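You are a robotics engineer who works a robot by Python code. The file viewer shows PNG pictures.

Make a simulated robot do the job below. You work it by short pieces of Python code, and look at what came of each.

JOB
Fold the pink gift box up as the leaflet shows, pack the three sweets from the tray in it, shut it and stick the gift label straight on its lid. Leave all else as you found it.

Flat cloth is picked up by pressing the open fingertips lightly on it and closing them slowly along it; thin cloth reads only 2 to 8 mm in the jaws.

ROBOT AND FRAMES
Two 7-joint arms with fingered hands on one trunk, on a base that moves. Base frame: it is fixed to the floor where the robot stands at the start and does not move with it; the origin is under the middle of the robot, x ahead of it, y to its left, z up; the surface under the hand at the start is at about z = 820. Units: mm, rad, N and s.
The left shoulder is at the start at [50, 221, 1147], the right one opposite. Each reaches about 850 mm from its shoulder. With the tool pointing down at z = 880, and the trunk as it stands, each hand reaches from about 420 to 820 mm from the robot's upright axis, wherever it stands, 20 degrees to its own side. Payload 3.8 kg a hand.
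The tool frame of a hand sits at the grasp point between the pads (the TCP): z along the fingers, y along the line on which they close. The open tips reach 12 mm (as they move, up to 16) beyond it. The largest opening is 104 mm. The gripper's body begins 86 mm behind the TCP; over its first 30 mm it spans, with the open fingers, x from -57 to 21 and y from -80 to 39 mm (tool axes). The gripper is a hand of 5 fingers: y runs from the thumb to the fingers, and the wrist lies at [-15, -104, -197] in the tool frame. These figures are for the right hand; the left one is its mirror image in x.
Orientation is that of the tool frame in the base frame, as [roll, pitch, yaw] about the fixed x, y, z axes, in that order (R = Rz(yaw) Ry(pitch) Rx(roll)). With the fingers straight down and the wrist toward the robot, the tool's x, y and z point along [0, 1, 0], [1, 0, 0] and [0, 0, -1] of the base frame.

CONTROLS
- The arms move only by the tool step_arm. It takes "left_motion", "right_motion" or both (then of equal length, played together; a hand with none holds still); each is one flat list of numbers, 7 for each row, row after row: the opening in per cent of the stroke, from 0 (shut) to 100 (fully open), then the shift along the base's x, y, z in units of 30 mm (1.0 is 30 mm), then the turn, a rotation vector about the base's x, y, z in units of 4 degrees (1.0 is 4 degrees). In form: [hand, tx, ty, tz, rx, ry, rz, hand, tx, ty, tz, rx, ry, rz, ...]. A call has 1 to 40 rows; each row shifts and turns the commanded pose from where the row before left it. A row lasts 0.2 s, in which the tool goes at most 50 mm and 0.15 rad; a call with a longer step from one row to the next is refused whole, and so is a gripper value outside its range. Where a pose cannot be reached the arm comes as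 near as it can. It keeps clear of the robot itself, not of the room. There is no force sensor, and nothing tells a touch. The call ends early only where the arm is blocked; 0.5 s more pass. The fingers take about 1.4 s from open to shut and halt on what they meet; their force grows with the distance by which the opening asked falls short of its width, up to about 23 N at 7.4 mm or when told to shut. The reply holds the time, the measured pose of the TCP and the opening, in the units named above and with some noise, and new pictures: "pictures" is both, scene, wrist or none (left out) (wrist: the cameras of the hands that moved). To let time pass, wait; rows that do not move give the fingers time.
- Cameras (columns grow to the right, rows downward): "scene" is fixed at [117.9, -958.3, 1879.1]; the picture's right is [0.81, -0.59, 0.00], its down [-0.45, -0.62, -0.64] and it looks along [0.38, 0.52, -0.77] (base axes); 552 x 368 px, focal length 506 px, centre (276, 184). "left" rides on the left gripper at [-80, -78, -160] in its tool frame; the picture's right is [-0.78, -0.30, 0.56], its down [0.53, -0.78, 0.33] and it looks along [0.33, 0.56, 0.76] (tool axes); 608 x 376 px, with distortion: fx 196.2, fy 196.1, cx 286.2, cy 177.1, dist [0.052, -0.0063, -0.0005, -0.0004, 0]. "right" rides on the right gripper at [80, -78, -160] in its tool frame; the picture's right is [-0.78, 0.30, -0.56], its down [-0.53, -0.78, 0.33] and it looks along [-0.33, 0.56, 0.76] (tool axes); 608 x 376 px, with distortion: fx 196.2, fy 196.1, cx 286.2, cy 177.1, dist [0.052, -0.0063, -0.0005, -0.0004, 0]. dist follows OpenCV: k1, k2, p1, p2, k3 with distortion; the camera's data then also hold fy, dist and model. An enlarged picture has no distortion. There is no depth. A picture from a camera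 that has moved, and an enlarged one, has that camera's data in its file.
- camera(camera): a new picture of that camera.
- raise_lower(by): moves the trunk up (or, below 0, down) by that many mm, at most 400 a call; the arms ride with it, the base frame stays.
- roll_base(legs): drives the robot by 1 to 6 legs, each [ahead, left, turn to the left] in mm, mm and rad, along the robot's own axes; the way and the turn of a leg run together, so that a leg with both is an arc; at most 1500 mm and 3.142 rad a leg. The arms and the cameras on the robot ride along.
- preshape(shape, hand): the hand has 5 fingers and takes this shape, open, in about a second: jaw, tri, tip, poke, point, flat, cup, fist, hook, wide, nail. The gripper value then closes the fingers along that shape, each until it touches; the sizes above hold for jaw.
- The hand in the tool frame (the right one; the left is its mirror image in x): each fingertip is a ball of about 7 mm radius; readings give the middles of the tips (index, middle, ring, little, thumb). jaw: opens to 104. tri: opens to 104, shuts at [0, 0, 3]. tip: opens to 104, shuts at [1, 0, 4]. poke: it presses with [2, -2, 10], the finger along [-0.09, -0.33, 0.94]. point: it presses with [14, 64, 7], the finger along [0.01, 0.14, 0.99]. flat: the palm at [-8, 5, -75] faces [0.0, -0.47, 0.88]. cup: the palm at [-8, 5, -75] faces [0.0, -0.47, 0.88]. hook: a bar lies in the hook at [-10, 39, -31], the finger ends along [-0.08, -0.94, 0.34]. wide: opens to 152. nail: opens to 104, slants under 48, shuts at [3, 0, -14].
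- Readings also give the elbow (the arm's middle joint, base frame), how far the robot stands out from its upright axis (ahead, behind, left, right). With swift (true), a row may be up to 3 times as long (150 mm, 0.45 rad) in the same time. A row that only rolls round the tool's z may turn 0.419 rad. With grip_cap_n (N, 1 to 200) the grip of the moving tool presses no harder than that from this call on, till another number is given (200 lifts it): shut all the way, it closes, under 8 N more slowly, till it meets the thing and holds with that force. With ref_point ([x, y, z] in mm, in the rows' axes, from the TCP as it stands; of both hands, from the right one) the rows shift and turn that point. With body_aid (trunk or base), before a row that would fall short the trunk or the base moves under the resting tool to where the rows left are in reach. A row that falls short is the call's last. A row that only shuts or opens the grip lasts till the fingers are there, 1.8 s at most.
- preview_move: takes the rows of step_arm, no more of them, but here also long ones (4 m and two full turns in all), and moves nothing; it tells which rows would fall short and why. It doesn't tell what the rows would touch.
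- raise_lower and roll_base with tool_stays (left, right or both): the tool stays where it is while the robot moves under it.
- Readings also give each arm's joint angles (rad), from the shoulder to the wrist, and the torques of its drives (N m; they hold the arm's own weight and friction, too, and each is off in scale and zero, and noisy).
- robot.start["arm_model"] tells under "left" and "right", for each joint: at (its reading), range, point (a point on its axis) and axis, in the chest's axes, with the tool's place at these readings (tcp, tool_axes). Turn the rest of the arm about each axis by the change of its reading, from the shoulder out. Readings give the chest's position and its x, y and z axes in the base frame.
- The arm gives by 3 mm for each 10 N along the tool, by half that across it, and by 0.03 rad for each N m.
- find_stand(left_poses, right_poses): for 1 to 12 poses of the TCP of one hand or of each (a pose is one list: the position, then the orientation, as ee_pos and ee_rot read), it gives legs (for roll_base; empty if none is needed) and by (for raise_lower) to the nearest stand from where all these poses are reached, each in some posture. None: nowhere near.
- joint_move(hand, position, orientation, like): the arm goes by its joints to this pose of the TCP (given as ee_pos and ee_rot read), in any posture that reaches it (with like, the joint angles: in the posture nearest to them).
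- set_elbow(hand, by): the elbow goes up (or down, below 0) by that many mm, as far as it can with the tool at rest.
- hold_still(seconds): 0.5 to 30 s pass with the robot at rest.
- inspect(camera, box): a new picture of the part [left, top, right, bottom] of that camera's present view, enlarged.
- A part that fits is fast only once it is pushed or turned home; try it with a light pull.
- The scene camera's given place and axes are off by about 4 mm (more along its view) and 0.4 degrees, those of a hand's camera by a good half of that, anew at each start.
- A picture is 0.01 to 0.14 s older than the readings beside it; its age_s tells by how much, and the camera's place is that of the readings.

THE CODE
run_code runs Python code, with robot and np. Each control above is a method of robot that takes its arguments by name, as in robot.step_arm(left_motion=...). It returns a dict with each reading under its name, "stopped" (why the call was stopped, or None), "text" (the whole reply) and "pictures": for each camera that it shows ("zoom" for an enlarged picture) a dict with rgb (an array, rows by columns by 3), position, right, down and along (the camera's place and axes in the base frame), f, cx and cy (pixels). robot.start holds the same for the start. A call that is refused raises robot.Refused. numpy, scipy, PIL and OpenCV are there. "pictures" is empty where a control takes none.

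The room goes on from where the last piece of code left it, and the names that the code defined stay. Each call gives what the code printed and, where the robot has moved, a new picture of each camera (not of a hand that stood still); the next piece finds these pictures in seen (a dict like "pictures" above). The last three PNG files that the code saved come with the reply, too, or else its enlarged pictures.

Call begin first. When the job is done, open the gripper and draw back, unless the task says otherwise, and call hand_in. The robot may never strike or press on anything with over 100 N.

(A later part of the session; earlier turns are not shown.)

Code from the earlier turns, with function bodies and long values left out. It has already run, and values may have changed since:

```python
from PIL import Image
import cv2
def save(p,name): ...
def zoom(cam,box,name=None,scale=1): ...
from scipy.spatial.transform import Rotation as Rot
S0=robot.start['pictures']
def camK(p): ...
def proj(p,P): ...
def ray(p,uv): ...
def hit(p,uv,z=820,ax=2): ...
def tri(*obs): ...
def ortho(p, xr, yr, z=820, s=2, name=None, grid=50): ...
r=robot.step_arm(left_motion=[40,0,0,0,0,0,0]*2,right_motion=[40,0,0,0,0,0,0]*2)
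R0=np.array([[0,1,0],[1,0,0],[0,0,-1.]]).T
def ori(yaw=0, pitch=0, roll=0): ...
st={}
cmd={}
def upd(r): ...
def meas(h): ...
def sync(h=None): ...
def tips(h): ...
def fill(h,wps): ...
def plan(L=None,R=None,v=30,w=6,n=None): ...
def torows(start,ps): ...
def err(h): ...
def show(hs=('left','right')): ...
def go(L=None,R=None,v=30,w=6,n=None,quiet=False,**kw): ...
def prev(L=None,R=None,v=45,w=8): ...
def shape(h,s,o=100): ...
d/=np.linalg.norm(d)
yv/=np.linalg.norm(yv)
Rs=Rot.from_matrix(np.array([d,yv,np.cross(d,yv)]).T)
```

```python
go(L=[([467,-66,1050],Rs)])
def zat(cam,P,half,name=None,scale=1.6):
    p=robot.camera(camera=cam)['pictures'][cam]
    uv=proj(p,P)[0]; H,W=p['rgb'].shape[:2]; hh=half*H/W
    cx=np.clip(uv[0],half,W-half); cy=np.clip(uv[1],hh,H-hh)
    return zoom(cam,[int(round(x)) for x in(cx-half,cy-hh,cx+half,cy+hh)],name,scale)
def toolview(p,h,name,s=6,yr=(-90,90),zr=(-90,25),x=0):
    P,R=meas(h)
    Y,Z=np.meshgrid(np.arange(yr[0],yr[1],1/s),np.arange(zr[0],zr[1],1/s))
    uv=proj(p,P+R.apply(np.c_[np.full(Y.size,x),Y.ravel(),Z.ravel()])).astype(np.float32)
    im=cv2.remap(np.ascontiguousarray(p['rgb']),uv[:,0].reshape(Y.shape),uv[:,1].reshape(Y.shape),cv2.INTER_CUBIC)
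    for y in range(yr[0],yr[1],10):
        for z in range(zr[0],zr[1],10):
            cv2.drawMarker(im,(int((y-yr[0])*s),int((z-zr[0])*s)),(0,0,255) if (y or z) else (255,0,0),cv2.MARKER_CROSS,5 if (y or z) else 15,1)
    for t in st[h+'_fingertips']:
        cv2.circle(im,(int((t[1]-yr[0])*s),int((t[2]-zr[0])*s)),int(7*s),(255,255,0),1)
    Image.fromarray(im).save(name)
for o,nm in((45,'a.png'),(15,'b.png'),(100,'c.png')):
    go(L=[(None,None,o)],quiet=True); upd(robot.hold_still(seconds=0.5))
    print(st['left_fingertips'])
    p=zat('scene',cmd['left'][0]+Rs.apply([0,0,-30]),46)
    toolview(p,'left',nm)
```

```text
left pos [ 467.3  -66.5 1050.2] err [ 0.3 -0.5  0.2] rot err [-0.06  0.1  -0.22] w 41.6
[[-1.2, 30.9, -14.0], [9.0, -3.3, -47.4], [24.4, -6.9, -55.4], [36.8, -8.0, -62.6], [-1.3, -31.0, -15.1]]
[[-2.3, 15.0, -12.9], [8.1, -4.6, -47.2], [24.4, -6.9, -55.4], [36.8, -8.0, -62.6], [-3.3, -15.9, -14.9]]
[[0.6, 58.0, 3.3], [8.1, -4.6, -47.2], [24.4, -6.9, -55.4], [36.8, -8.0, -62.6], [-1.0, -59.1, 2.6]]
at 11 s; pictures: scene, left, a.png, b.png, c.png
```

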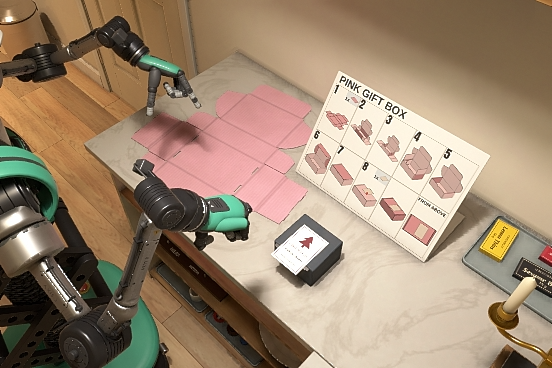

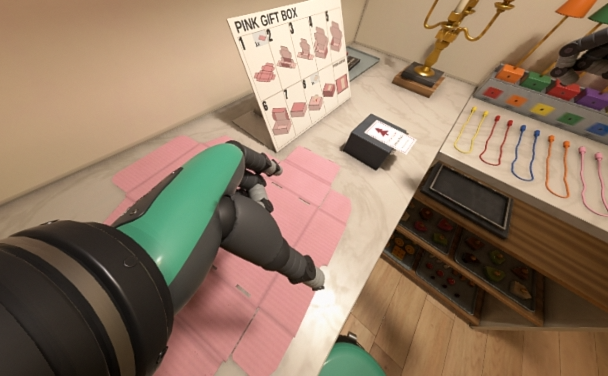

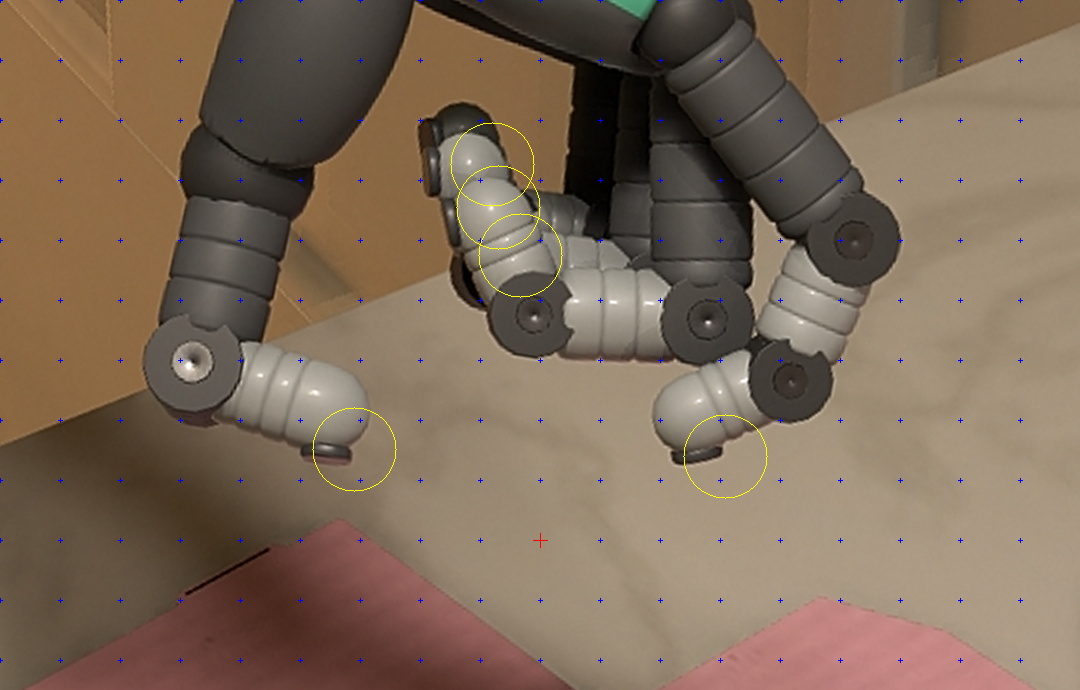

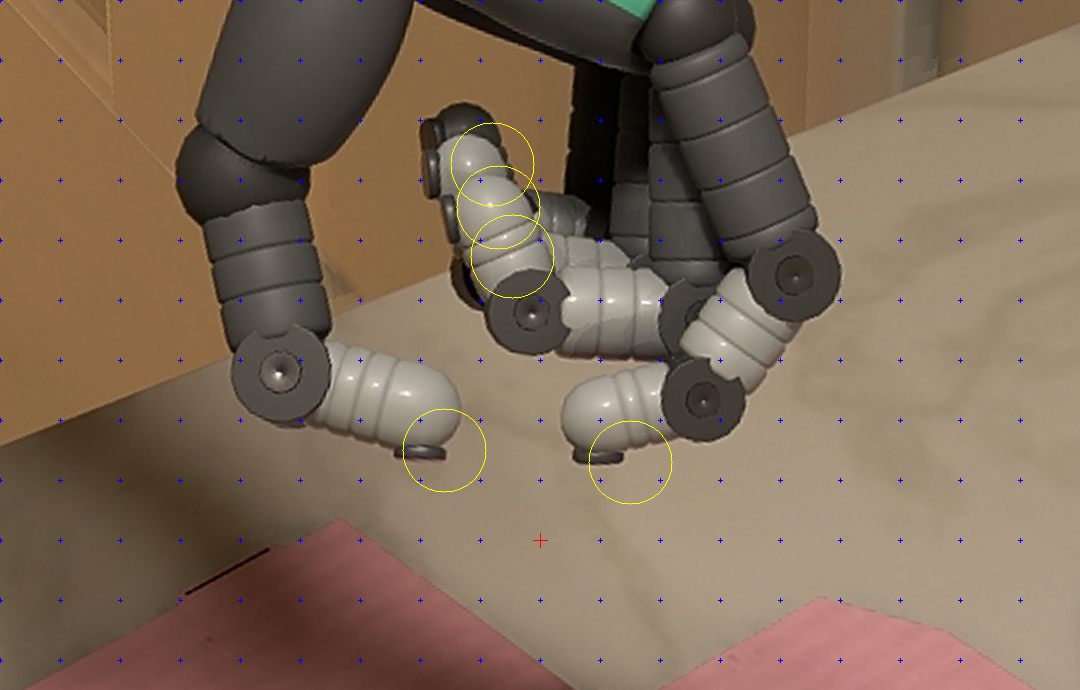

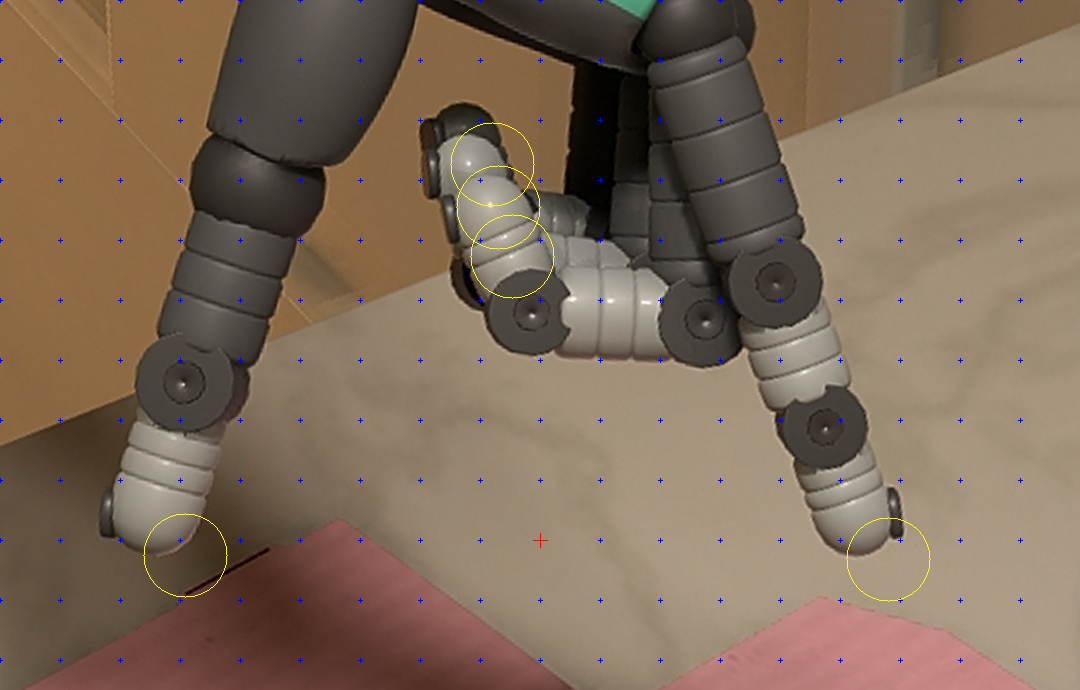

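```python
pl=robot.camera(camera='left')['pictures']['left']
ortho(pl,(-300,1100),(-1400,0),s=0.7,name='a.png',grid=100)
zoom('left',[380,0,608,190],'b.png',1.6)
ortho(S0['scene'],(-300,700),(-700,500),z=250,s=0.8,name='c.png',grid=100);
```

```text
at 11 s; pictures: a.png, b.png, c.png
```

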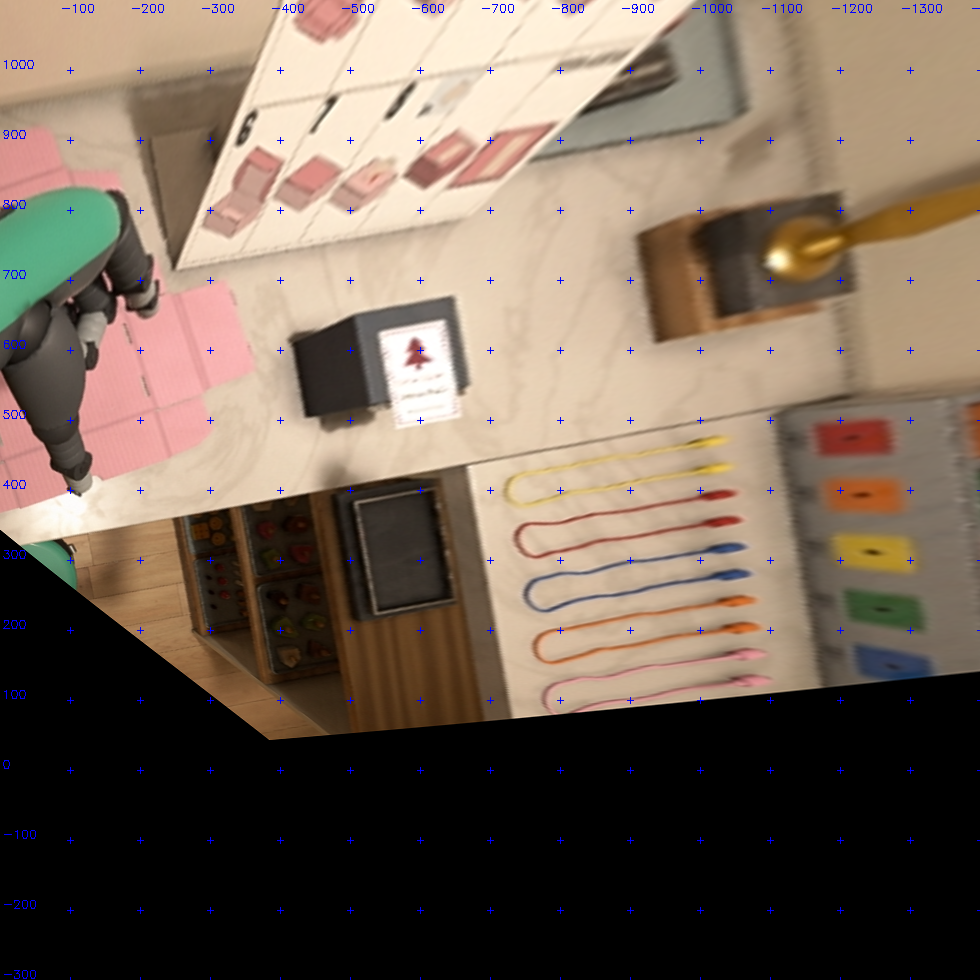

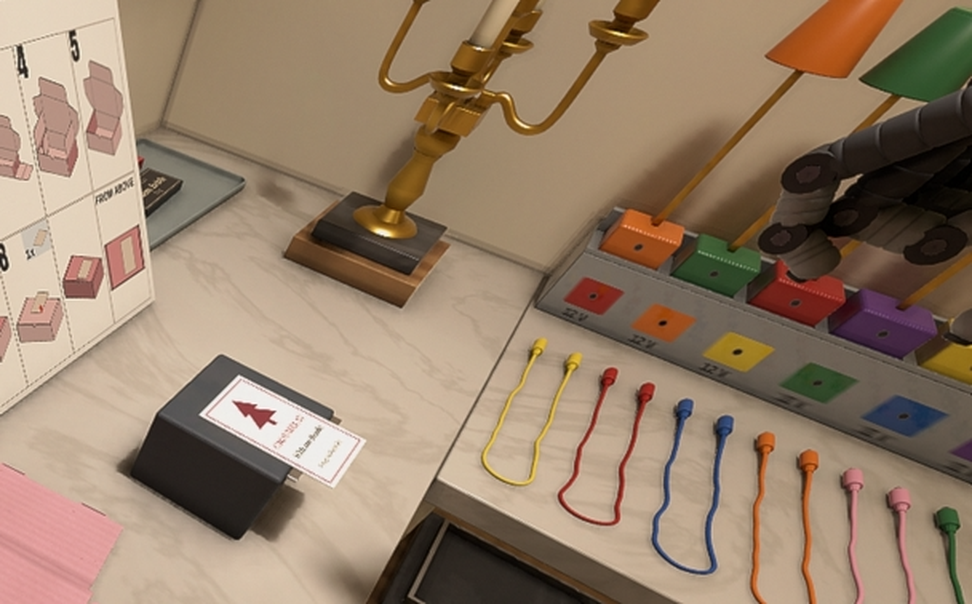

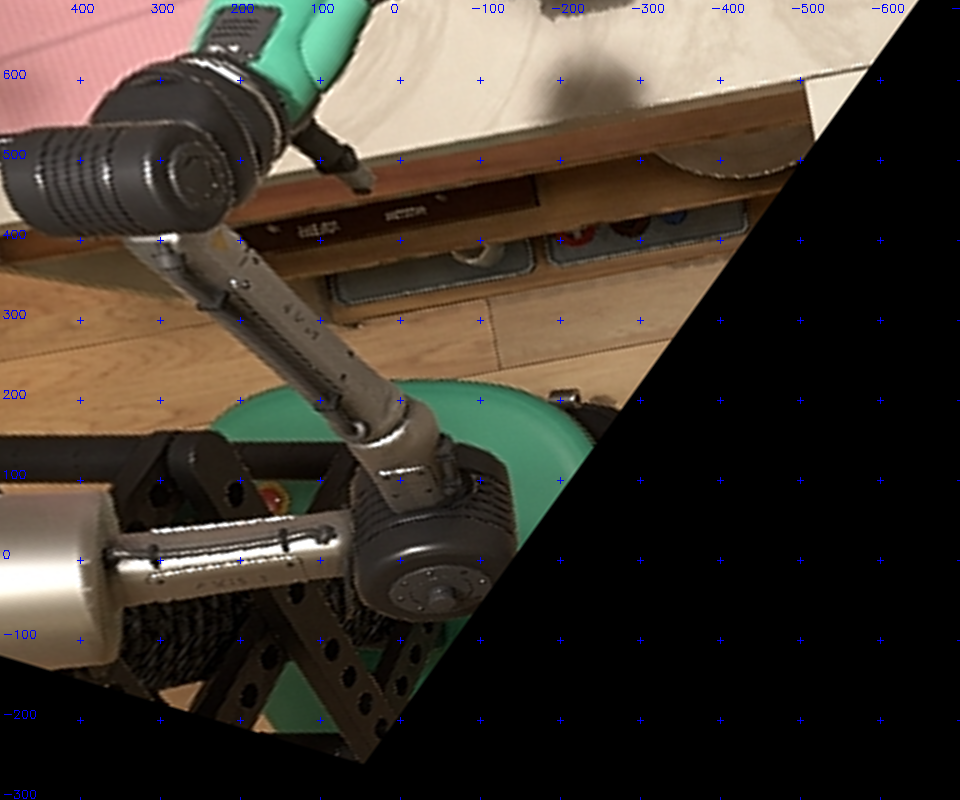

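```python
go(L=[([480,60,1050],ori(0),100)],R=[([420,-300,1060],ori(0),100)])
r=upd(robot.roll_base(legs=[[2,-277,0],[0,0,0.328]])); print(r['text']); sync()
```

```text
left pos [ 482.    59.2 1049.3] err [ 2.  -0.8 -0.7] rot err [-0.34  0.03  0.24] w 103.0
right pos [ 420.9 -298.8 1059.1] err [ 0.9  1.2 -0.9] rot err [-0.    0.15  0.01] w 91.2
clock: 16.4
left_ee_pos: [439.6, -71.4, 1050.5]
left_ee_rot: [3.141, 0.004, 1.9]
left_gripper_width: 103.0
left_shape: nail
left_fingertips: [[0.6, 58.0, 3.3], [8.1, -4.6, -47.2], [24.4, -6.9, -55.4], [36.8, -8.0, -62.6], [-1.0, -59.1, 2.6]]
left_joint angles: [1.48, 0.586, -1.025, 2.058, 0.923, -1.845, 1.18]
left_joint torques: [13.91, 1.48, 5.64, 0.98, -0.69, 0.35, 0.07]
left_elbow: [175.8, 158.6, 1101.6]
right_ee_pos: [496.3, -432.1, 1059.2]
right_ee_rot: [-3.14, -0.001, 1.898]
right_gripper_width: 96.8
right_shape: nail
right_fingertips: [[0.4, 58.5, 2.0], [-8.8, -4.1, -47.0], [-24.4, -6.4, -55.1], [-36.3, -8.3, -61.7], [0.1, -59.6, 2.0]]
right_joint angles: [0.066, 1.536, 0.473, 2.325, 1.382, -1.412, 0.75]
right_joint torques: [6.1, 8.74, 6.34, -0.89, -0.53, 0.45, -0.01]
right_elbow: [240.9, -746.8, 1147.1]
trunk travel left (down, up): [-225.0, 231.0]
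robot x, y, heading: [1.0, -281.3, 0.328]
stands out: [548.0, 346.0, 430.0, 582.0]
chest position: [12.9, -278.3, 1152.4]
chest axes: [[0.9374, 0.3188, -0.1403], [-0.3219, 0.9468, 0.0005], [0.133, 0.0447, 0.9901]]
at 17 s; pictures: scene, right, left
```

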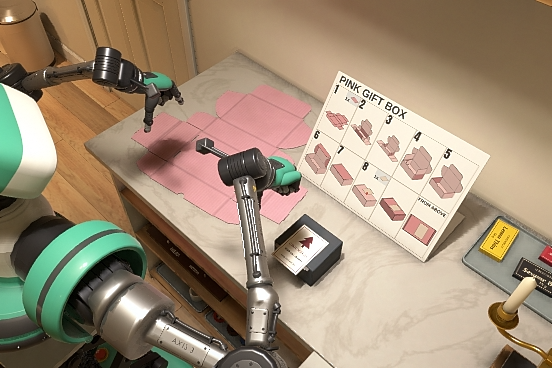

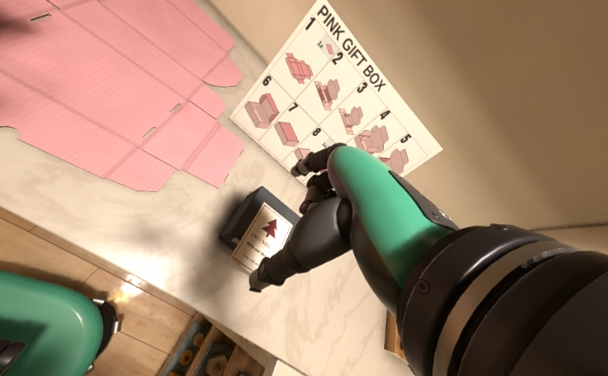

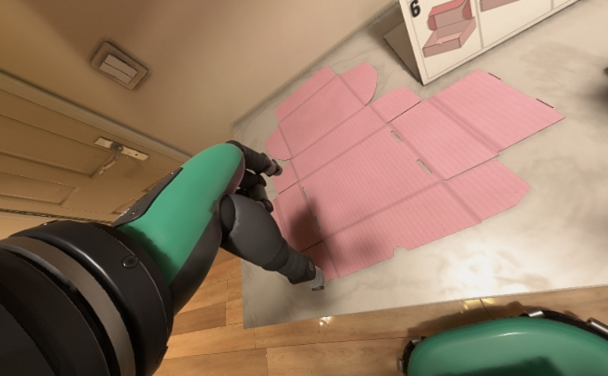

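```python
ZT=820.
box={'c':np.array([549.5,-90.5]),'a':18.8}
def B(u,v,z=0):
    a=np.radians(box['a']); return np.array([box['c'][0]+u*np.cos(a)-v*np.sin(a),box['c'][1]+u*np.sin(a)+v*np.cos(a),ZT+z])
def toB(P):
    P=np.array(P,float); a=np.radians(box['a']); d=P[...,:2]-box['c']
    return np.stack([d[...,0]*np.cos(a)+d[...,1]*np.sin(a),-d[...,0]*np.sin(a)+d[...,1]*np.cos(a),P[...,2]-ZT],-1)
def O(yaw=0,pitch=0,roll=0): return ori(box['a']+yaw,pitch,roll)
def Bv(U):
    U=np.array(U,float); a=np.radians(box['a'])
    return np.stack([box['c'][0]+U[...,0]*np.cos(a)-U[...,1]*np.sin(a),box['c'][1]+U[...,0]*np.sin(a)+U[...,1]*np.cos(a),ZT+U[...,2]],-1)
def orthoB(p,ur=(-180,380),vr=(-290,290),z=1.5,s=1.8,name=None,grid=50):
    us=ur[1]-np.arange(int((ur[1]-ur[0])*s))/s; vs=vr[1]-np.arange(int((vr[1]-vr[0])*s))/s
    U,V=np.meshgrid(us,vs,indexing='ij')
    uv=proj(p,Bv(np.c_[U.ravel(),V.ravel(),np.full(U.size,z)])).astype(np.float32)
    im=cv2.remap(np.ascontiguousarray(p['rgb']),uv[:,0].reshape(U.shape),uv[:,1].reshape(U.shape),cv2.INTER_CUBIC)
    if grid:
        for x in np.arange(np.ceil(ur[0]/grid)*grid,ur[1],grid):
            v=int(round((ur[1]-x)*s)); cv2.putText(im,str(int(x)),(2,v-2),0,0.4,(0,0,255),1)
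            for y in np.arange(np.ceil(vr[0]/grid)*grid,vr[1],grid):
                u=int(round((vr[1]-y)*s)); cv2.drawMarker(im,(u,v),(0,0,255),cv2.MARKER_CROSS,7,1)
        for y in np.arange(np.ceil(vr[0]/grid)*grid,vr[1],grid):
            u=int(round((vr[1]-y)*s)); cv2.putText(im,str(int(y)),(u-10,12),0,0.4,(0,0,255),1)
    if name: Image.fromarray(im).save(name)
    return im
def cam(c): return robot.camera(camera=c)['pictures'][c]
go(L=[(B(20,260,200),O(0,0,10))],R=[(B(-40,-260,200),O(0,0,-10))])
upd(robot.hold_still(seconds=1)); show()
PL,PR,PS=cam('left'),cam('right'),cam('scene')
orthoB(PL,s=2,name='a.png');orthoB(PR,s=2,name='b.png');orthoB(PS,s=2,name='c.png');
```

```text
left pos [ 483.2  161.1 1020.8] err [-1.44 -0.97  0.8 ] rot err [-0.02  0.15 -0.14] w 102.9
right pos [ 595.2 -347.  1020.2] err [-0.22  2.52  0.2 ] rot err [ 0.24  0.12 -0.  ] w 96.8
left pos [ 483.4  161.2 1020.4] err [-1.24 -0.87  0.4 ] rot err [-0.02  0.15 -0.14] w 102.9
right pos [ 595.3 -346.9 1020. ] err [-0.12  2.62  0.  ] rot err [ 0.24  0.12 -0.  ] w 96.8
at 22 s; pictures: scene, right, left, a.png, b.png, c.png
```

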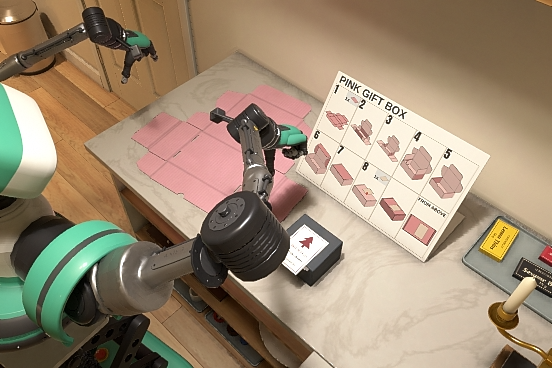

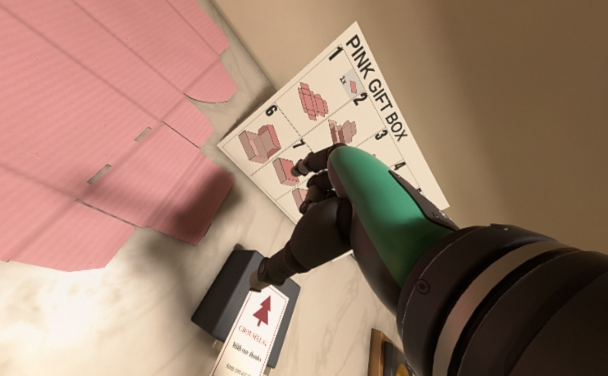

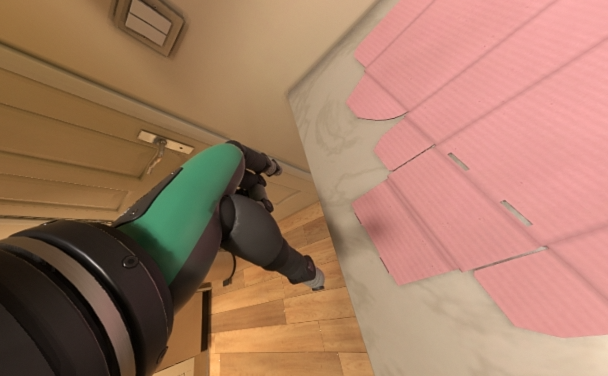

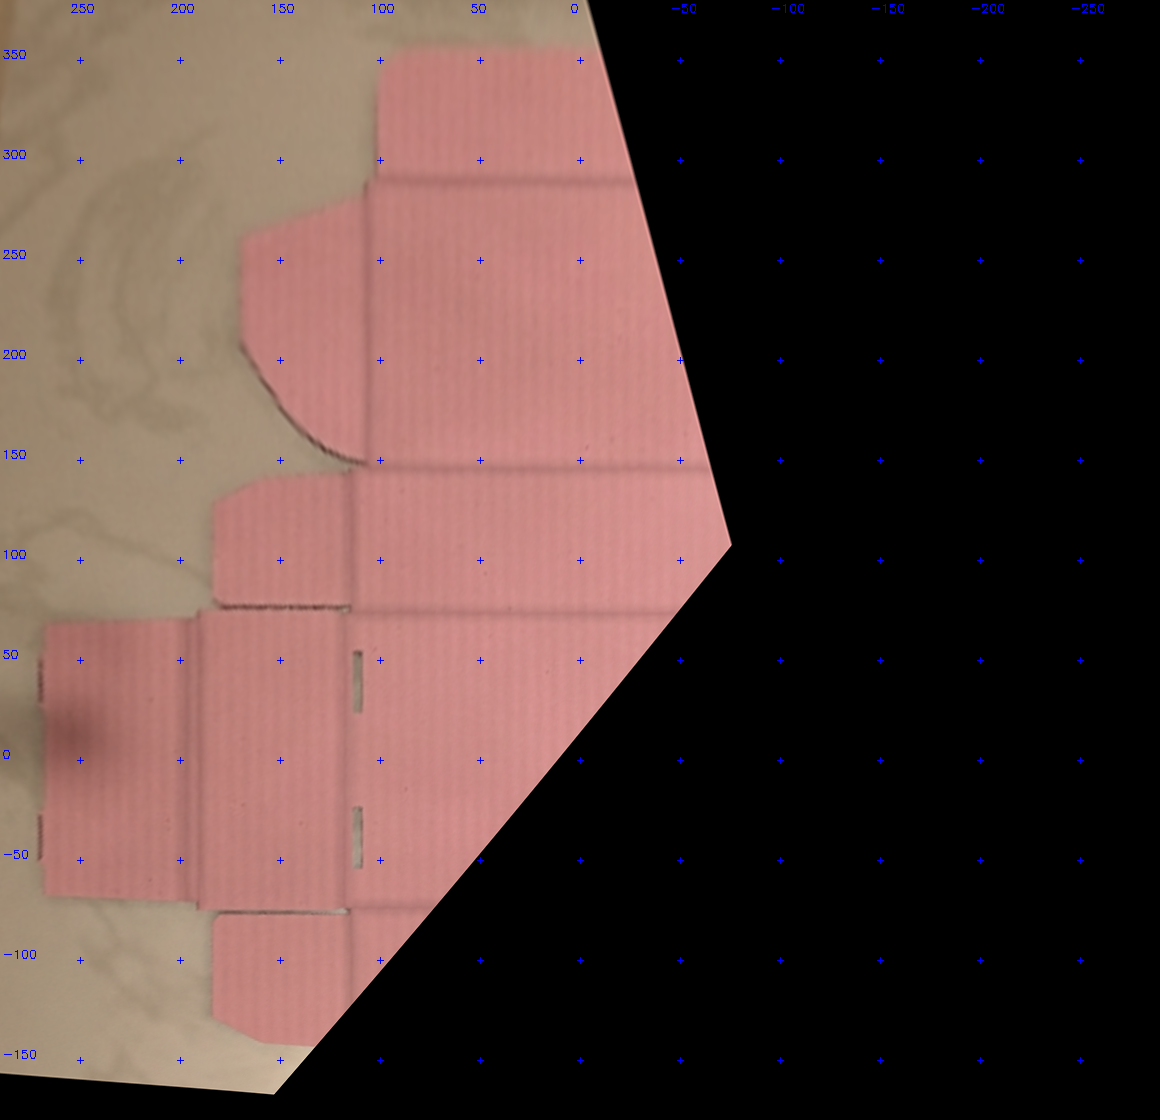

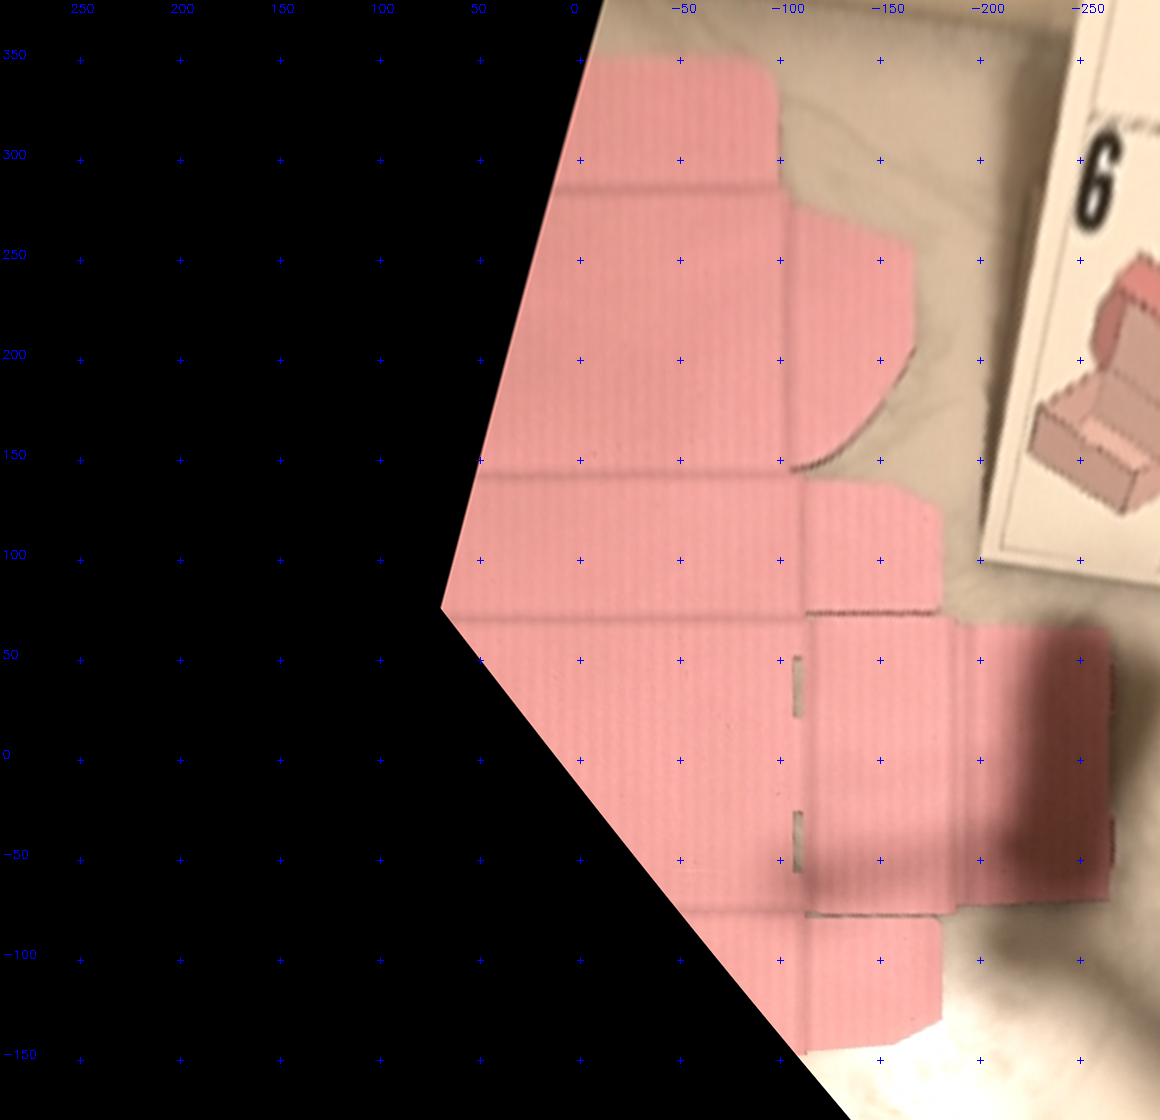

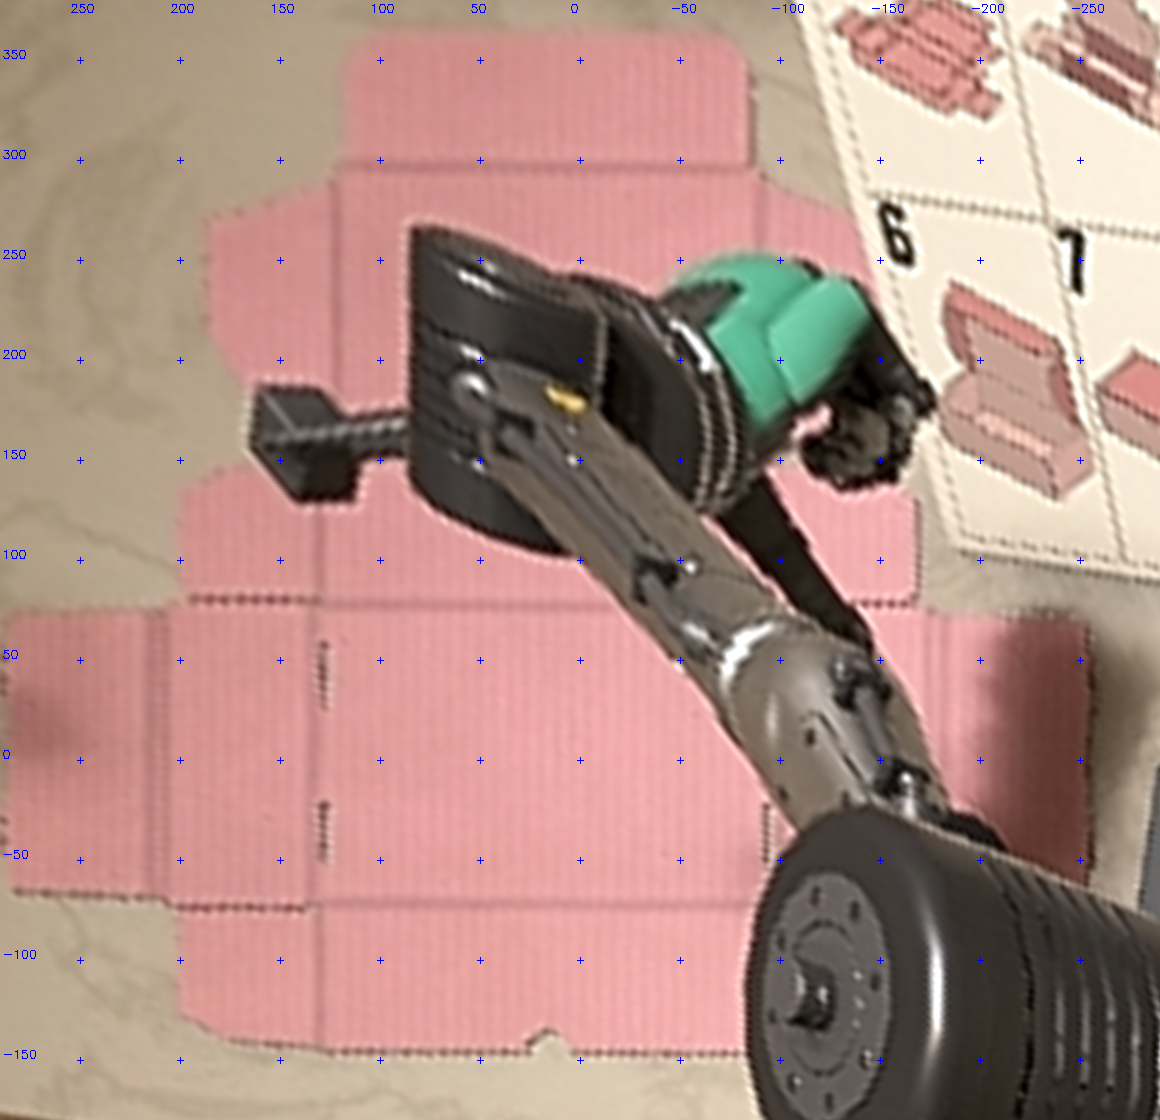

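```python
views=[('left',S0['left']),('right',S0['right']),('scene',S0['scene']),('left',PL),('right',PR)]
def grab():
    upd(robot.hold_still(seconds=0.6))
    views.append(('left',cam('left'))); views.append(('right',cam('right')))
seq=[([(B(-60,150,150),O(0,0,0))],[(B(-60,-150,150),O(0,0,0))]),
     ([(B(-20,190,130),O(-45,0,0))],[(B(-40,-190,130),O(45,0,0))]),
     ([(B(0,160,120),O(-90,0,0))],[(B(-20,-160,120),O(90,0,0))])]
prev(L=[s[0][0] for s in seq],R=[s[1][0] for s in seq])
```

```text
every row is in reach
left fingertips at the last pose, as now bent (base frame): [[516.0, 6.0, 937.0], [504.0, 67.0, 988.0], [519.0, 75.0, 996.0], [529.0, 80.0, 1003.0], [477.0, 116.0, 939.0]]
right fingertips at the last pose, as now bent (base frame): [[563.0, -193.0, 938.0], [592.0, -248.0, 987.0], [608.0, -246.0, 995.0], [619.0, -243.0, 1002.0], [602.0, -304.0, 938.0]]
at 25 s; pictures: scene
```

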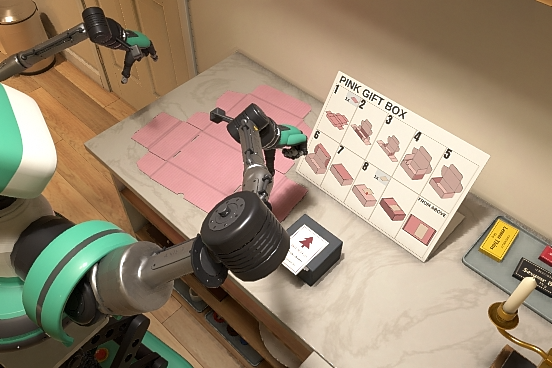

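```python
for i,(l,r_) in enumerate(seq):
    go(L=l,R=r_); grab()
    print(st['left_elbow'],st['right_elbow'],st['left_joint angles'],st['right_joint angles'])
    if i<2: Image.fromarray(np.hstack([views[-2][1]['rgb'],views[-1][1]['rgb']])).save('ab'[i]+'.png')
```

```text
left pos [442.1  31.4 971.1] err [-2.26 -0.76  1.1 ] rot err [ 0.06  0.18 -0.05] w 102.9
right pos [ 541.4 -250.6  971.3] err [0.36 1.23 1.3 ] rot err [-0.08  0.07 -0.17] w 96.8
[87.3, 205.3, 1073.0] [353.4, -592.3, 1287.3] [1.276, 0.899, -1.021, 2.075, 0.867, -1.539, 1.004] [-0.684, 2.395, 0.801, 2.058, 1.271, -0.927, 1.384]
left pos [468.8  82.9 950.4] err [-0.54 -0.02  0.4 ] rot err [ 0.19  0.01 -0.03] w 102.9
right pos [ 574.5 -282.   949.2] err [ 1.64  1.25 -0.8 ] rot err [ 0.41 -0.01  0.21] w 96.8
[67.4, 215.1, 1077.9] [353.9, -641.2, 1226.8] [1.229, 0.976, -0.953, 1.728, 1.426, -1.171, -0.15] [-0.883, 2.162, 0.892, 1.812, 1.909, -0.654, -0.147]
left pos [497.1  60.6 940.8] err [-0.84 -0.36  0.8 ] rot err [0.01 0.25 0.05] w 102.9
right pos [ 581.7 -247.6  939.7] err [-0.43  0.81 -0.3 ] rot err [0.12 0.1  0.2 ] w 96.8
[152.2, 166.6, 1071.4] [394.7, -566.0, 1196.7] [1.349, 0.642, -0.955, 1.203, 1.731, -1.524, -1.091] [-1.14, 2.424, 1.096, 1.323, 2.487, -1.089, -1.276]
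at 37 s; pictures: scene, right, left, a.png, b.png
```

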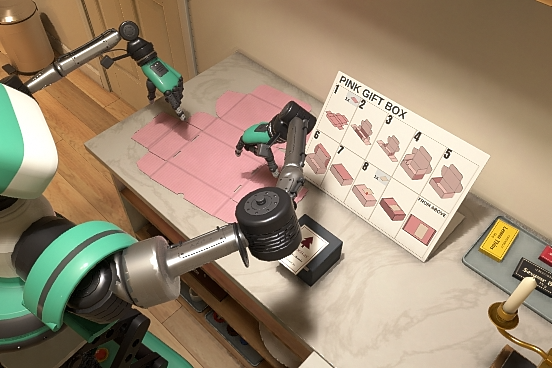

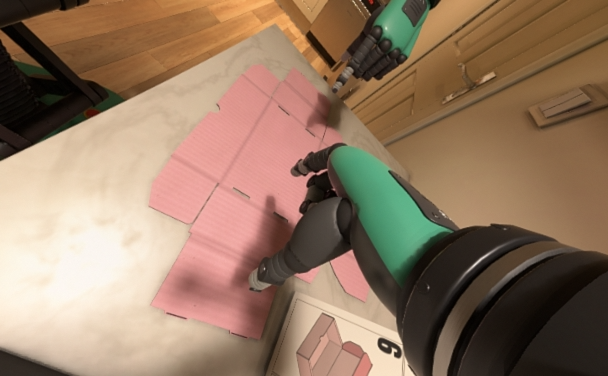

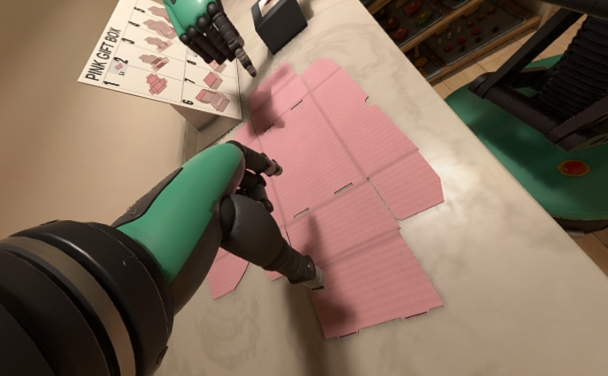

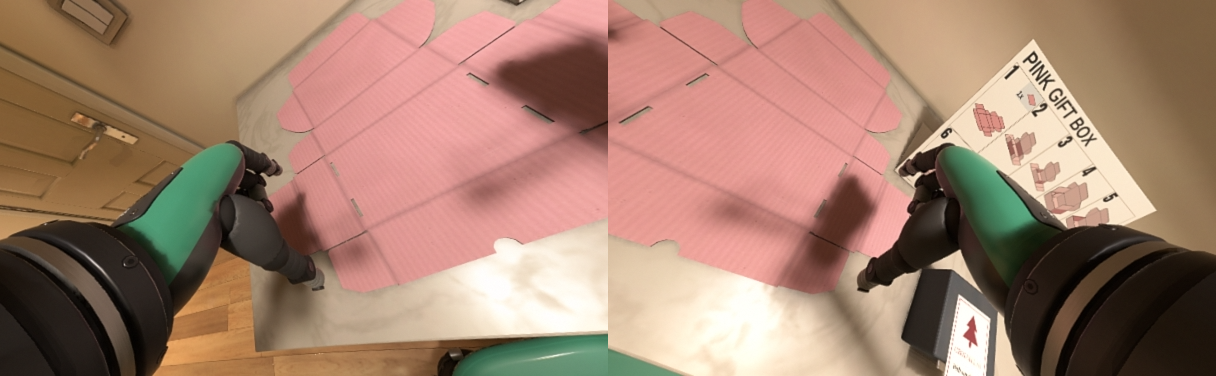

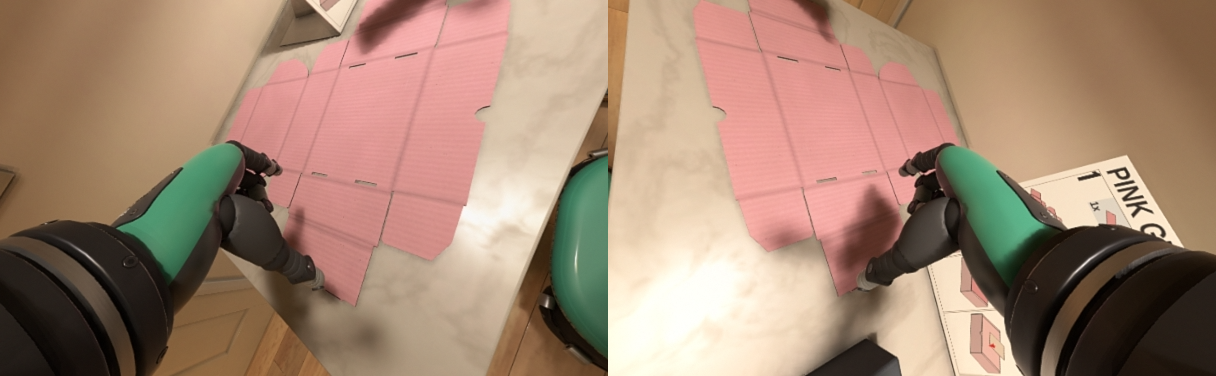

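```python
r=upd(robot.set_elbow(hand='right',by=-130)); print(st['right_elbow'],st['right_joint angles']); show()
from scipy.optimize import least_squares
from scipy import ndimage as ndi
# outline of blank (u,v), left half, mirrored
half=[(-146,0)]
def blank_poly():
    Lh=[(-146,11),(-146,113),(-143.5,113.5),(-141,159),(-129,183),(-80,183),(-76,179),(-75,189),(-71,189),(-67,267),(-49,267),(-49,270),(-27,270),(-27,267),(27,267),(27,270),(49,270),(49,267),(67,267),(71,189),(75,189),(76,179),(80,183),(129,183),(141,159),(143.5,113.5),(146,106),(153,128),(175,150),(206,169),(260,169),(279,105),(287,101),(340,101),(351,96),(355,85)]
    return Lh+[(u,-v) for u,v in Lh[::-1]]
feats=[(38.5,110),(-38.5,110),(38.5,-110),(-38.5,-110),(-140,0),(-134,172),(-134,-172),(134,172),(134,-172),(-67,267),(-67,-267),(67,267),(67,-267),(260,169),(260,-169),(349,95),(349,-95)]
def chroma(im):
    im=im.astype(np.float32)+2; return (im[...,0]+im[...,2]-2*im[...,1])/im.sum(2)
def template(u0,v0,hw,s):
    S=8; n=int(2*hw*s); im=np.zeros((n*S,n*S),np.uint8)
    f=lambda pts: np.round(np.array([[((v0+hw-v)*s+.5)*S,((u0+hw-u)*s+.5)*S] for u,v in pts])).astype(np.int32)
    cv2.fillPoly(im,[f(blank_poly())],255)
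    for a in(1,-1):
        for b in(1,-1): cv2.fillPoly(im,[f([(a*23.3,b*107.7),(a*53.7,b*107.7),(a*53.7,b*112.3),(a*23.3,b*112.3)])],0)
    cv2.fillPoly(im,[f([(-146+11*np.sin(t),11*np.cos(t)) for t in np.linspace(0,np.pi,20)])],0)
    return ndi.gaussian_filter(cv2.resize(im,(n,n),interpolation=cv2.INTER_AREA).astype(np.float32),s*0.9)
obs=[]
for vi,(c,p) in enumerate(views):
    for fi,(u0,v0) in enumerate(feats):
        off=(5,16) if c=='scene' else (0,0)
        s=3;hw=22;m=9
        uc,vc=u0+off[0],v0+off[1]
        uv=proj(p,[B(uc+a,vc+b,1) for a in(-hw,hw) for b in(-hw,hw)]); H,W=p['rgb'].shape[:2]
        if (uv<3).any() or (uv[:,0]>W-3).any() or (uv[:,1]>H-3).any(): continue
        im=orthoB(p,(uc-hw-m,uc+hw+m),(vc-hw-m,vc+hw+m),z=1,s=s,grid=0)
        if (im[m*s:-m*s,m*s:-m*s].max(2)<70).mean()>0.02: continue
        res=cv2.matchTemplate(chroma(im),template(u0,v0,hw,s),cv2.TM_CCOEFF_NORMED)
        _,sc,_,(x,y)=cv2.minMaxLoc(res)
        if sc<(0.6 if fi<4 else 0.93) or min(x,y)==0 or max(x,y)==res.shape[0]-1: continue
        sub=lambda a,b,c_:(a-c_)/(2*(a-2*b+c_))
        xx=x+sub(*res[y,x-1:x+2]); yy=y+sub(*res[y-1:y+2,x])
        U=np.array([uc+m-yy/s,vc+m-xx/s]); obs.append((vi,fi,proj(p,B(*U,1))[0],U-np.array([u0,v0]),sc))
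for vi in range(len(views)):
    print(vi,views[vi][0],[(o[1],tuple(np.round(o[3],1).tolist())) for o in obs if o[0]==vi])
```

```text
[394.7, -566.0, 1196.7] [-1.14, 2.424, 1.096, 1.323, 2.487, -1.089, -1.276]
left pos [497.3  61.1 940.9] err [-0.64  0.14  0.9 ] rot err [-0.14  0.13  0.11] w 102.9
right pos [ 582.3 -247.   939.9] err [ 0.17  1.41 -0.1 ] rot err [0.01 0.07 0.08] w 96.8
0 left [(1, (-1.6, 0.5)), (2, (-0.6, 2.5)), (3, (-1.1, 2.4)), (4, (-1.2, 1.5)), (5, (-0.4, 0.7)), (6, (-0.8, 2.2)), (8, (0.6, 1.9)), (9, (-1.1, 1.3)), (10, (-2.0, 1.4)), (12, (1.6, 1.3)), (14, (3.5, 1.3)), (16, (3.3, 2.7))]
1 right [(2, (-4.1, 0.8)), (3, (-4.9, 0.9)), (6, (-3.4, 1.7)), (8, (-3.5, 1.6)), (10, (-4.9, 1.5)), (12, (-1.5, 1.8)), (14, (-2.4, 1.3))]
2 scene [(1, (-0.3, 15.5)), (2, (1.4, 14.8)), (3, (1.0, 14.7)), (7, (6.1, 17.9)), (8, (2.9, 14.2)), (9, (1.6, 19.9)), (10, (-1.9, 12.8)), (11, (6.6, 21.1)), (12, (3.3, 13.1)), (13, (10.3, 18.8)), (15, (8.7, 17.1)), (16, (8.0, 17.0))]
3 left [(0, (0.2, 1.6)), (1, (-0.3, 1.6)), (5, (0.2, 1.4)), (7, (0.6, 0.7)), (9, (-0.5, 1.7)), (11, (1.8, 1.5)), (13, (2.9, 1.1)), (15, (1.3, 0.6))]
4 right [(2, (-2.2, 1.2)), (3, (-2.2, 1.1)), (6, (-0.4, 2.3)), (8, (-2.4, 2.2)), (10, (-2.6, 2.7)), (12, (-1.1, 2.5)), (14, (-0.9, 2.0)), (16, (-2.7, 2.6))]
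5 left [(0, (-1.0, 0.2)), (1, (-1.9, 0.3)), (2, (-1.4, 3.4)), (3, (-2.3, 3.4)), (4, (-1.6, 1.9)), (5, (-0.8, 0.4)), (7, (-0.6, -0.6)), (13, (1.5, -0.1)), (15, (0.3, -1.3))]
6 right [(0, (-1.7, -1.4)), (2, (-0.6, 2.6)), (3, (-2.5, 2.3)), (4, (-1.6, 0.8)), (6, (-1.1, 2.9)), (8, (-1.3, 2.9)), (14, (0.3, 2.5)), (16, (-0.9, 3.5))]
7 left [(0, (-1.9, 1.4)), (1, (-2.4, 1.4)), (2, (-3.0, 5.2)), (3, (-3.5, 5.1)), (4, (-2.7, 3.3)), (5, (-1.3, 1.2)), (8, (-2.2, 2.6)), (9, (-2.2, 1.6)), (14, (0.4, 2.4)), (16, (0.2, 2.5))]
8 right [(0, (-3.2, -3.3)), (1, (-2.2, -2.6)), (2, (-1.5, 2.6)), (3, (-1.8, 2.5)), (4, (-0.7, 0.4)), (6, (0.1, 3.3)), (7, (-1.7, -1.8)), (10, (-1.3, 3.2)), (13, (0.4, -0.1)), (15, (-0.1, -0.6))]
9 left [(0, (-0.6, 2.0)), (1, (-1.2, 2.1)), (3, (-1.6, 6.2)), (4, (-2.1, 2.9)), (5, (-1.0, 1.8)), (6, (-1.2, 2.4)), (9, (-2.0, 2.4)), (10, (-1.8, 2.1)), (12, (1.0, 0.8)), (13, (3.3, 1.4))]
10 right [(0, (-2.9, -3.7)), (1, (-1.0, -3.9)), (3, (-0.8, 2.5)), (4, (0.1, 0.6)), (5, (0.7, -1.1)), (6, (1.2, 3.3)), (9, (-0.5, -1.1)), (10, (-0.4, 3.8)), (11, (0.8, -0.7)), (14, (2.5, 3.2))]
at 39 s; pictures: scene
```

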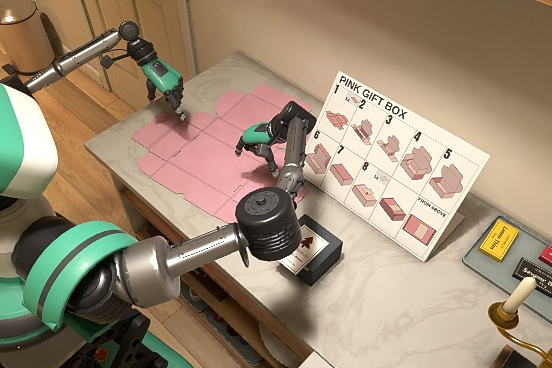

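```python
print([l for l in r['text'].split('\n') if not l.startswith(('left_','right_'))])
CAL={c:np.zeros(6) for c in('left','right','scene')}
def corr(p,c,x=None):
    x=CAL[c] if x is None else x
    q=dict(p); R=np.array([p['right'],p['down'],p['along']],float)
    q['position']=np.array(p['position'],float)+R.T@x[:3]; q['c']=c
    return q,R
# zoomed pictures have own axes: keep the mount correction in the frame of the full camera
def fix(p,c,full=None,x=None):
    x=CAL[c] if x is None else x; full=full or p
    Rf=np.array([full['right'],full['down'],full['along']],float)
    D=Rot.from_rotvec(Rf.T@np.radians(x[3:])).as_matrix()
    q=dict(p); q['position']=np.array(p['position'],float)+Rf.T@x[:3]
    for k in('right','down','along'): q[k]=D@np.array(p[k],float)
    return q
nf=len(feats); F0=np.array(feats,float)
def resid(x):
    cal={'left':x[0:6],'right':x[6:12],'scene':x[12:18]}; dz=x[18]; F=F0+x[19:19+2*nf].reshape(-1,2)
    vo=x[19+2*nf:].reshape(-1,2)
    out=[]; ps=[fix(p,c,x=cal[c]) for c,p in views]
    for vi,fi,uv,_,_ in obs:
        if fi<4 and False: continue
        h=toB(hit(ps[vi],uv,ZT+1+dz))[:2]
        out+=list((h+vo[vi]-F[fi])/(1.0 if fi<4 else 0.7))
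    out+=list(x[0:3]/2)+list(x[3:6]/.2)+list(x[6:9]/2)+list(x[9:12]/.2)+list(x[12:15]/np.array([4,4,8]))+list(x[15:18]/.4)+[dz/5]
    out+=list(x[19:19+2*nf]/5)+list(vo.ravel()/0.4)
    return np.array(out)
sol=least_squares(resid,np.zeros(19+2*nf+2*len(views)),loss='soft_l1')
x=sol.x; print(x[:6],x[6:12],x[12:18],'dz',x[18]); print(np.c_[F0,x[19:19+2*nf].reshape(-1,2)])
rr=resid(x)[:2*len(obs)]; print(np.sqrt((rr**2).mean()),np.abs(rr).max()); print(x[19+2*nf:].reshape(-1,2).T)
```

```text
['clock: 39.3', 'right hand out of reach, approached as far as the arm can: row 1', 'trunk travel left (down, up): [-225.0, 231.0]', 'robot x, y, heading: [1.0, -281.2, 0.327]', 'stands out: [643.0, 346.0, 454.0, 470.0]', 'chest position: [13.7, -279.4, 1151.9]', 'chest axes: [[0.9374, 0.3175, -0.143], [-0.3208, 0.9471, 0.0], [0.1355, 0.0459, 0.9897]]']
[-0.53  0.81  1.37 -0.03  0.13 -0.  ] [ 0.59 -0.42 -0.82 -0.07 -0.18  0.2 ] [ 0.82 -4.16  4.98 -0.49  0.3  -0.13] dz -2.20754073317957
[[  38.5   110.     -0.33    1.28]
 [ -38.5   110.     -1.27    1.34]
 [  38.5  -110.     -0.57    3.13]
 [ -38.5  -110.     -1.5     3.34]
 [-140.      0.     -1.58    2.81]
 [-134.    172.     -0.47    2.02]
 [-134.   -172.     -1.05    3.27]
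 [ 134.    172.      0.73    1.08]
 [ 134.   -172.      0.13    2.53]
 [ -67.    267.     -1.03    2.64]
 [ -67.   -267.     -2.17    2.45]
 [  67.    267.      1.77    2.31]
 [  67.   -267.      1.29    2.03]
 [ 260.    169.      3.41    1.49]
 [ 260.   -169.      2.72    2.16]
 [ 349.     95.      1.73    0.37]
 [ 349.    -95.      2.18    3.23]]
0.6826385096787925 2.9876893114018657
[[-0.28  0.13  0.03 -0.17  0.49  0.54 -0.04  0.78 -0.14 -0.37 -0.53]
 [ 0.39  0.05  0.01 -0.45 -0.29  0.39 -0.01 -0.17 -0.28  0.24 -0.11]]
at 39 s; pictures: none, as the robot has not moved
```

```python
CAL={'left':x[0:6].copy(),'right':x[6:12].copy(),'scene':x[12:18].copy()}
box['c']=B(-0.6,2.2)[:2]; box['a']=18.7; ZT=818.
LAST={}
def cam(c):
    p=robot.camera(camera=c)['pictures'][c]; LAST[c]=p; return fix(p,c)
def zoom(c,bx,name=None,scale=1,full=None):
    full=full or robot.camera(camera=c)['pictures'][c]
    p=robot.inspect(camera=c,box=bx)['pictures']['zoom']
    if name:
        im=Image.fromarray(p['rgb'])
        if scale!=1: im=im.resize((int(im.width*scale),int(im.height*scale)),Image.LANCZOS)
        im.save(name)
    return fix(p,c,full)
def zat(c,P,half,name=None,scale=1.6):
    p=cam(c); uv=proj(p,P)[0]; H,W=p['rgb'].shape[:2]; hh=half*H/W
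    cx=np.clip(uv[0],half,W-half); cy=np.clip(uv[1],hh,H-hh)
    return zoom(c,[int(round(x)) for x in(cx-half,cy-hh,cx+half,cy+hh)],name,scale,LAST[c])
AM=robot.start['arm_model']
def fk(h,q,chest=None):
    m=AM[h]; T=np.eye(4); pts=[]
    for i in range(7):
        p=np.array(m['point'][i]); a=np.array(m['axis'][i]); a=a/np.linalg.norm(a)
        pts.append((T@np.r_[p,1])[:3])
        Rm=Rot.from_rotvec(a*(q[i]-m['at'][i])).as_matrix(); A=np.eye(4); A[:3,:3]=Rm; A[:3,3]=p-Rm@p; T=T@A
    tcp=(T@np.r_[m['tcp'],1])[:3]; Rt=T[:3,:3]@np.array(m['tool_axes']).T
    cp,C=chest or (np.array(st['chest position']),np.array(st['chest axes']).T)
    return cp+C@tcp,Rot.from_matrix(C@Rt),np.array([cp+C@p for p in pts])
for h in('left','right'):
    p,R,pts=fk(h,st[h+'_joint angles']); print(p-meas(h)[0],np.degrees((R*meas(h)[1].inv()).as_rotvec()),pts[3],pts[5])
def ik(h,P,R,q0,wq=0.5):
    lo,hi=np.array(AM[h]['range']).T
    def f(q):
        p,Q,_=fk(h,q); return np.r_[p-P,200*(Q*R.inv()).as_rotvec(),wq*(q-q0)]
    s=least_squares(f,np.clip(q0,lo+.02,hi-.02),bounds=(lo+.01,hi-.01)); return s.x,np.linalg.norm(s.fun[:6])
for q0 in([1.35,.64,-.955,1.2,1.73,-1.52,-1.09],[1.35,.64,.955,1.2,-1.73,-1.52,1.09],[.6,.8,.3,1.3,1.7,-1.5,-1]):
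    q,e=ik('right',*meas('right'),np.array(q0)); print(q,e,fk('right',q)[2][3])
```

```text
[-0.09 -0.96  1.78] [ 0.14 -0.   -0.08] [ 155.62  166.45 1073.72] [ 478.15  163.78 1139.95]
[ 0.35 -0.1   2.5 ] [ 0.18 -0.14  0.04] [ 396.36 -564.91 1200.8 ] [ 630.45 -341.58 1139.44]
[ 1.31  0.68 -0.95  1.32  1.73 -1.49 -1.03] 0.0004319272737437322 [ 392.47 -557.54 1067.38]
[ 2.35 -0.39  2.56  1.88 -1.36 -1.45  2.99] 140.25585481716638 [ 315.55 -308.56 1289.87]
[ 1.06  0.41 -0.41  1.32  1.29 -1.8  -1.05] 0.0016675031424144527 [ 376.28 -501.1  1002.34]
at 39 s; pictures: none, as the robot has not moved
```

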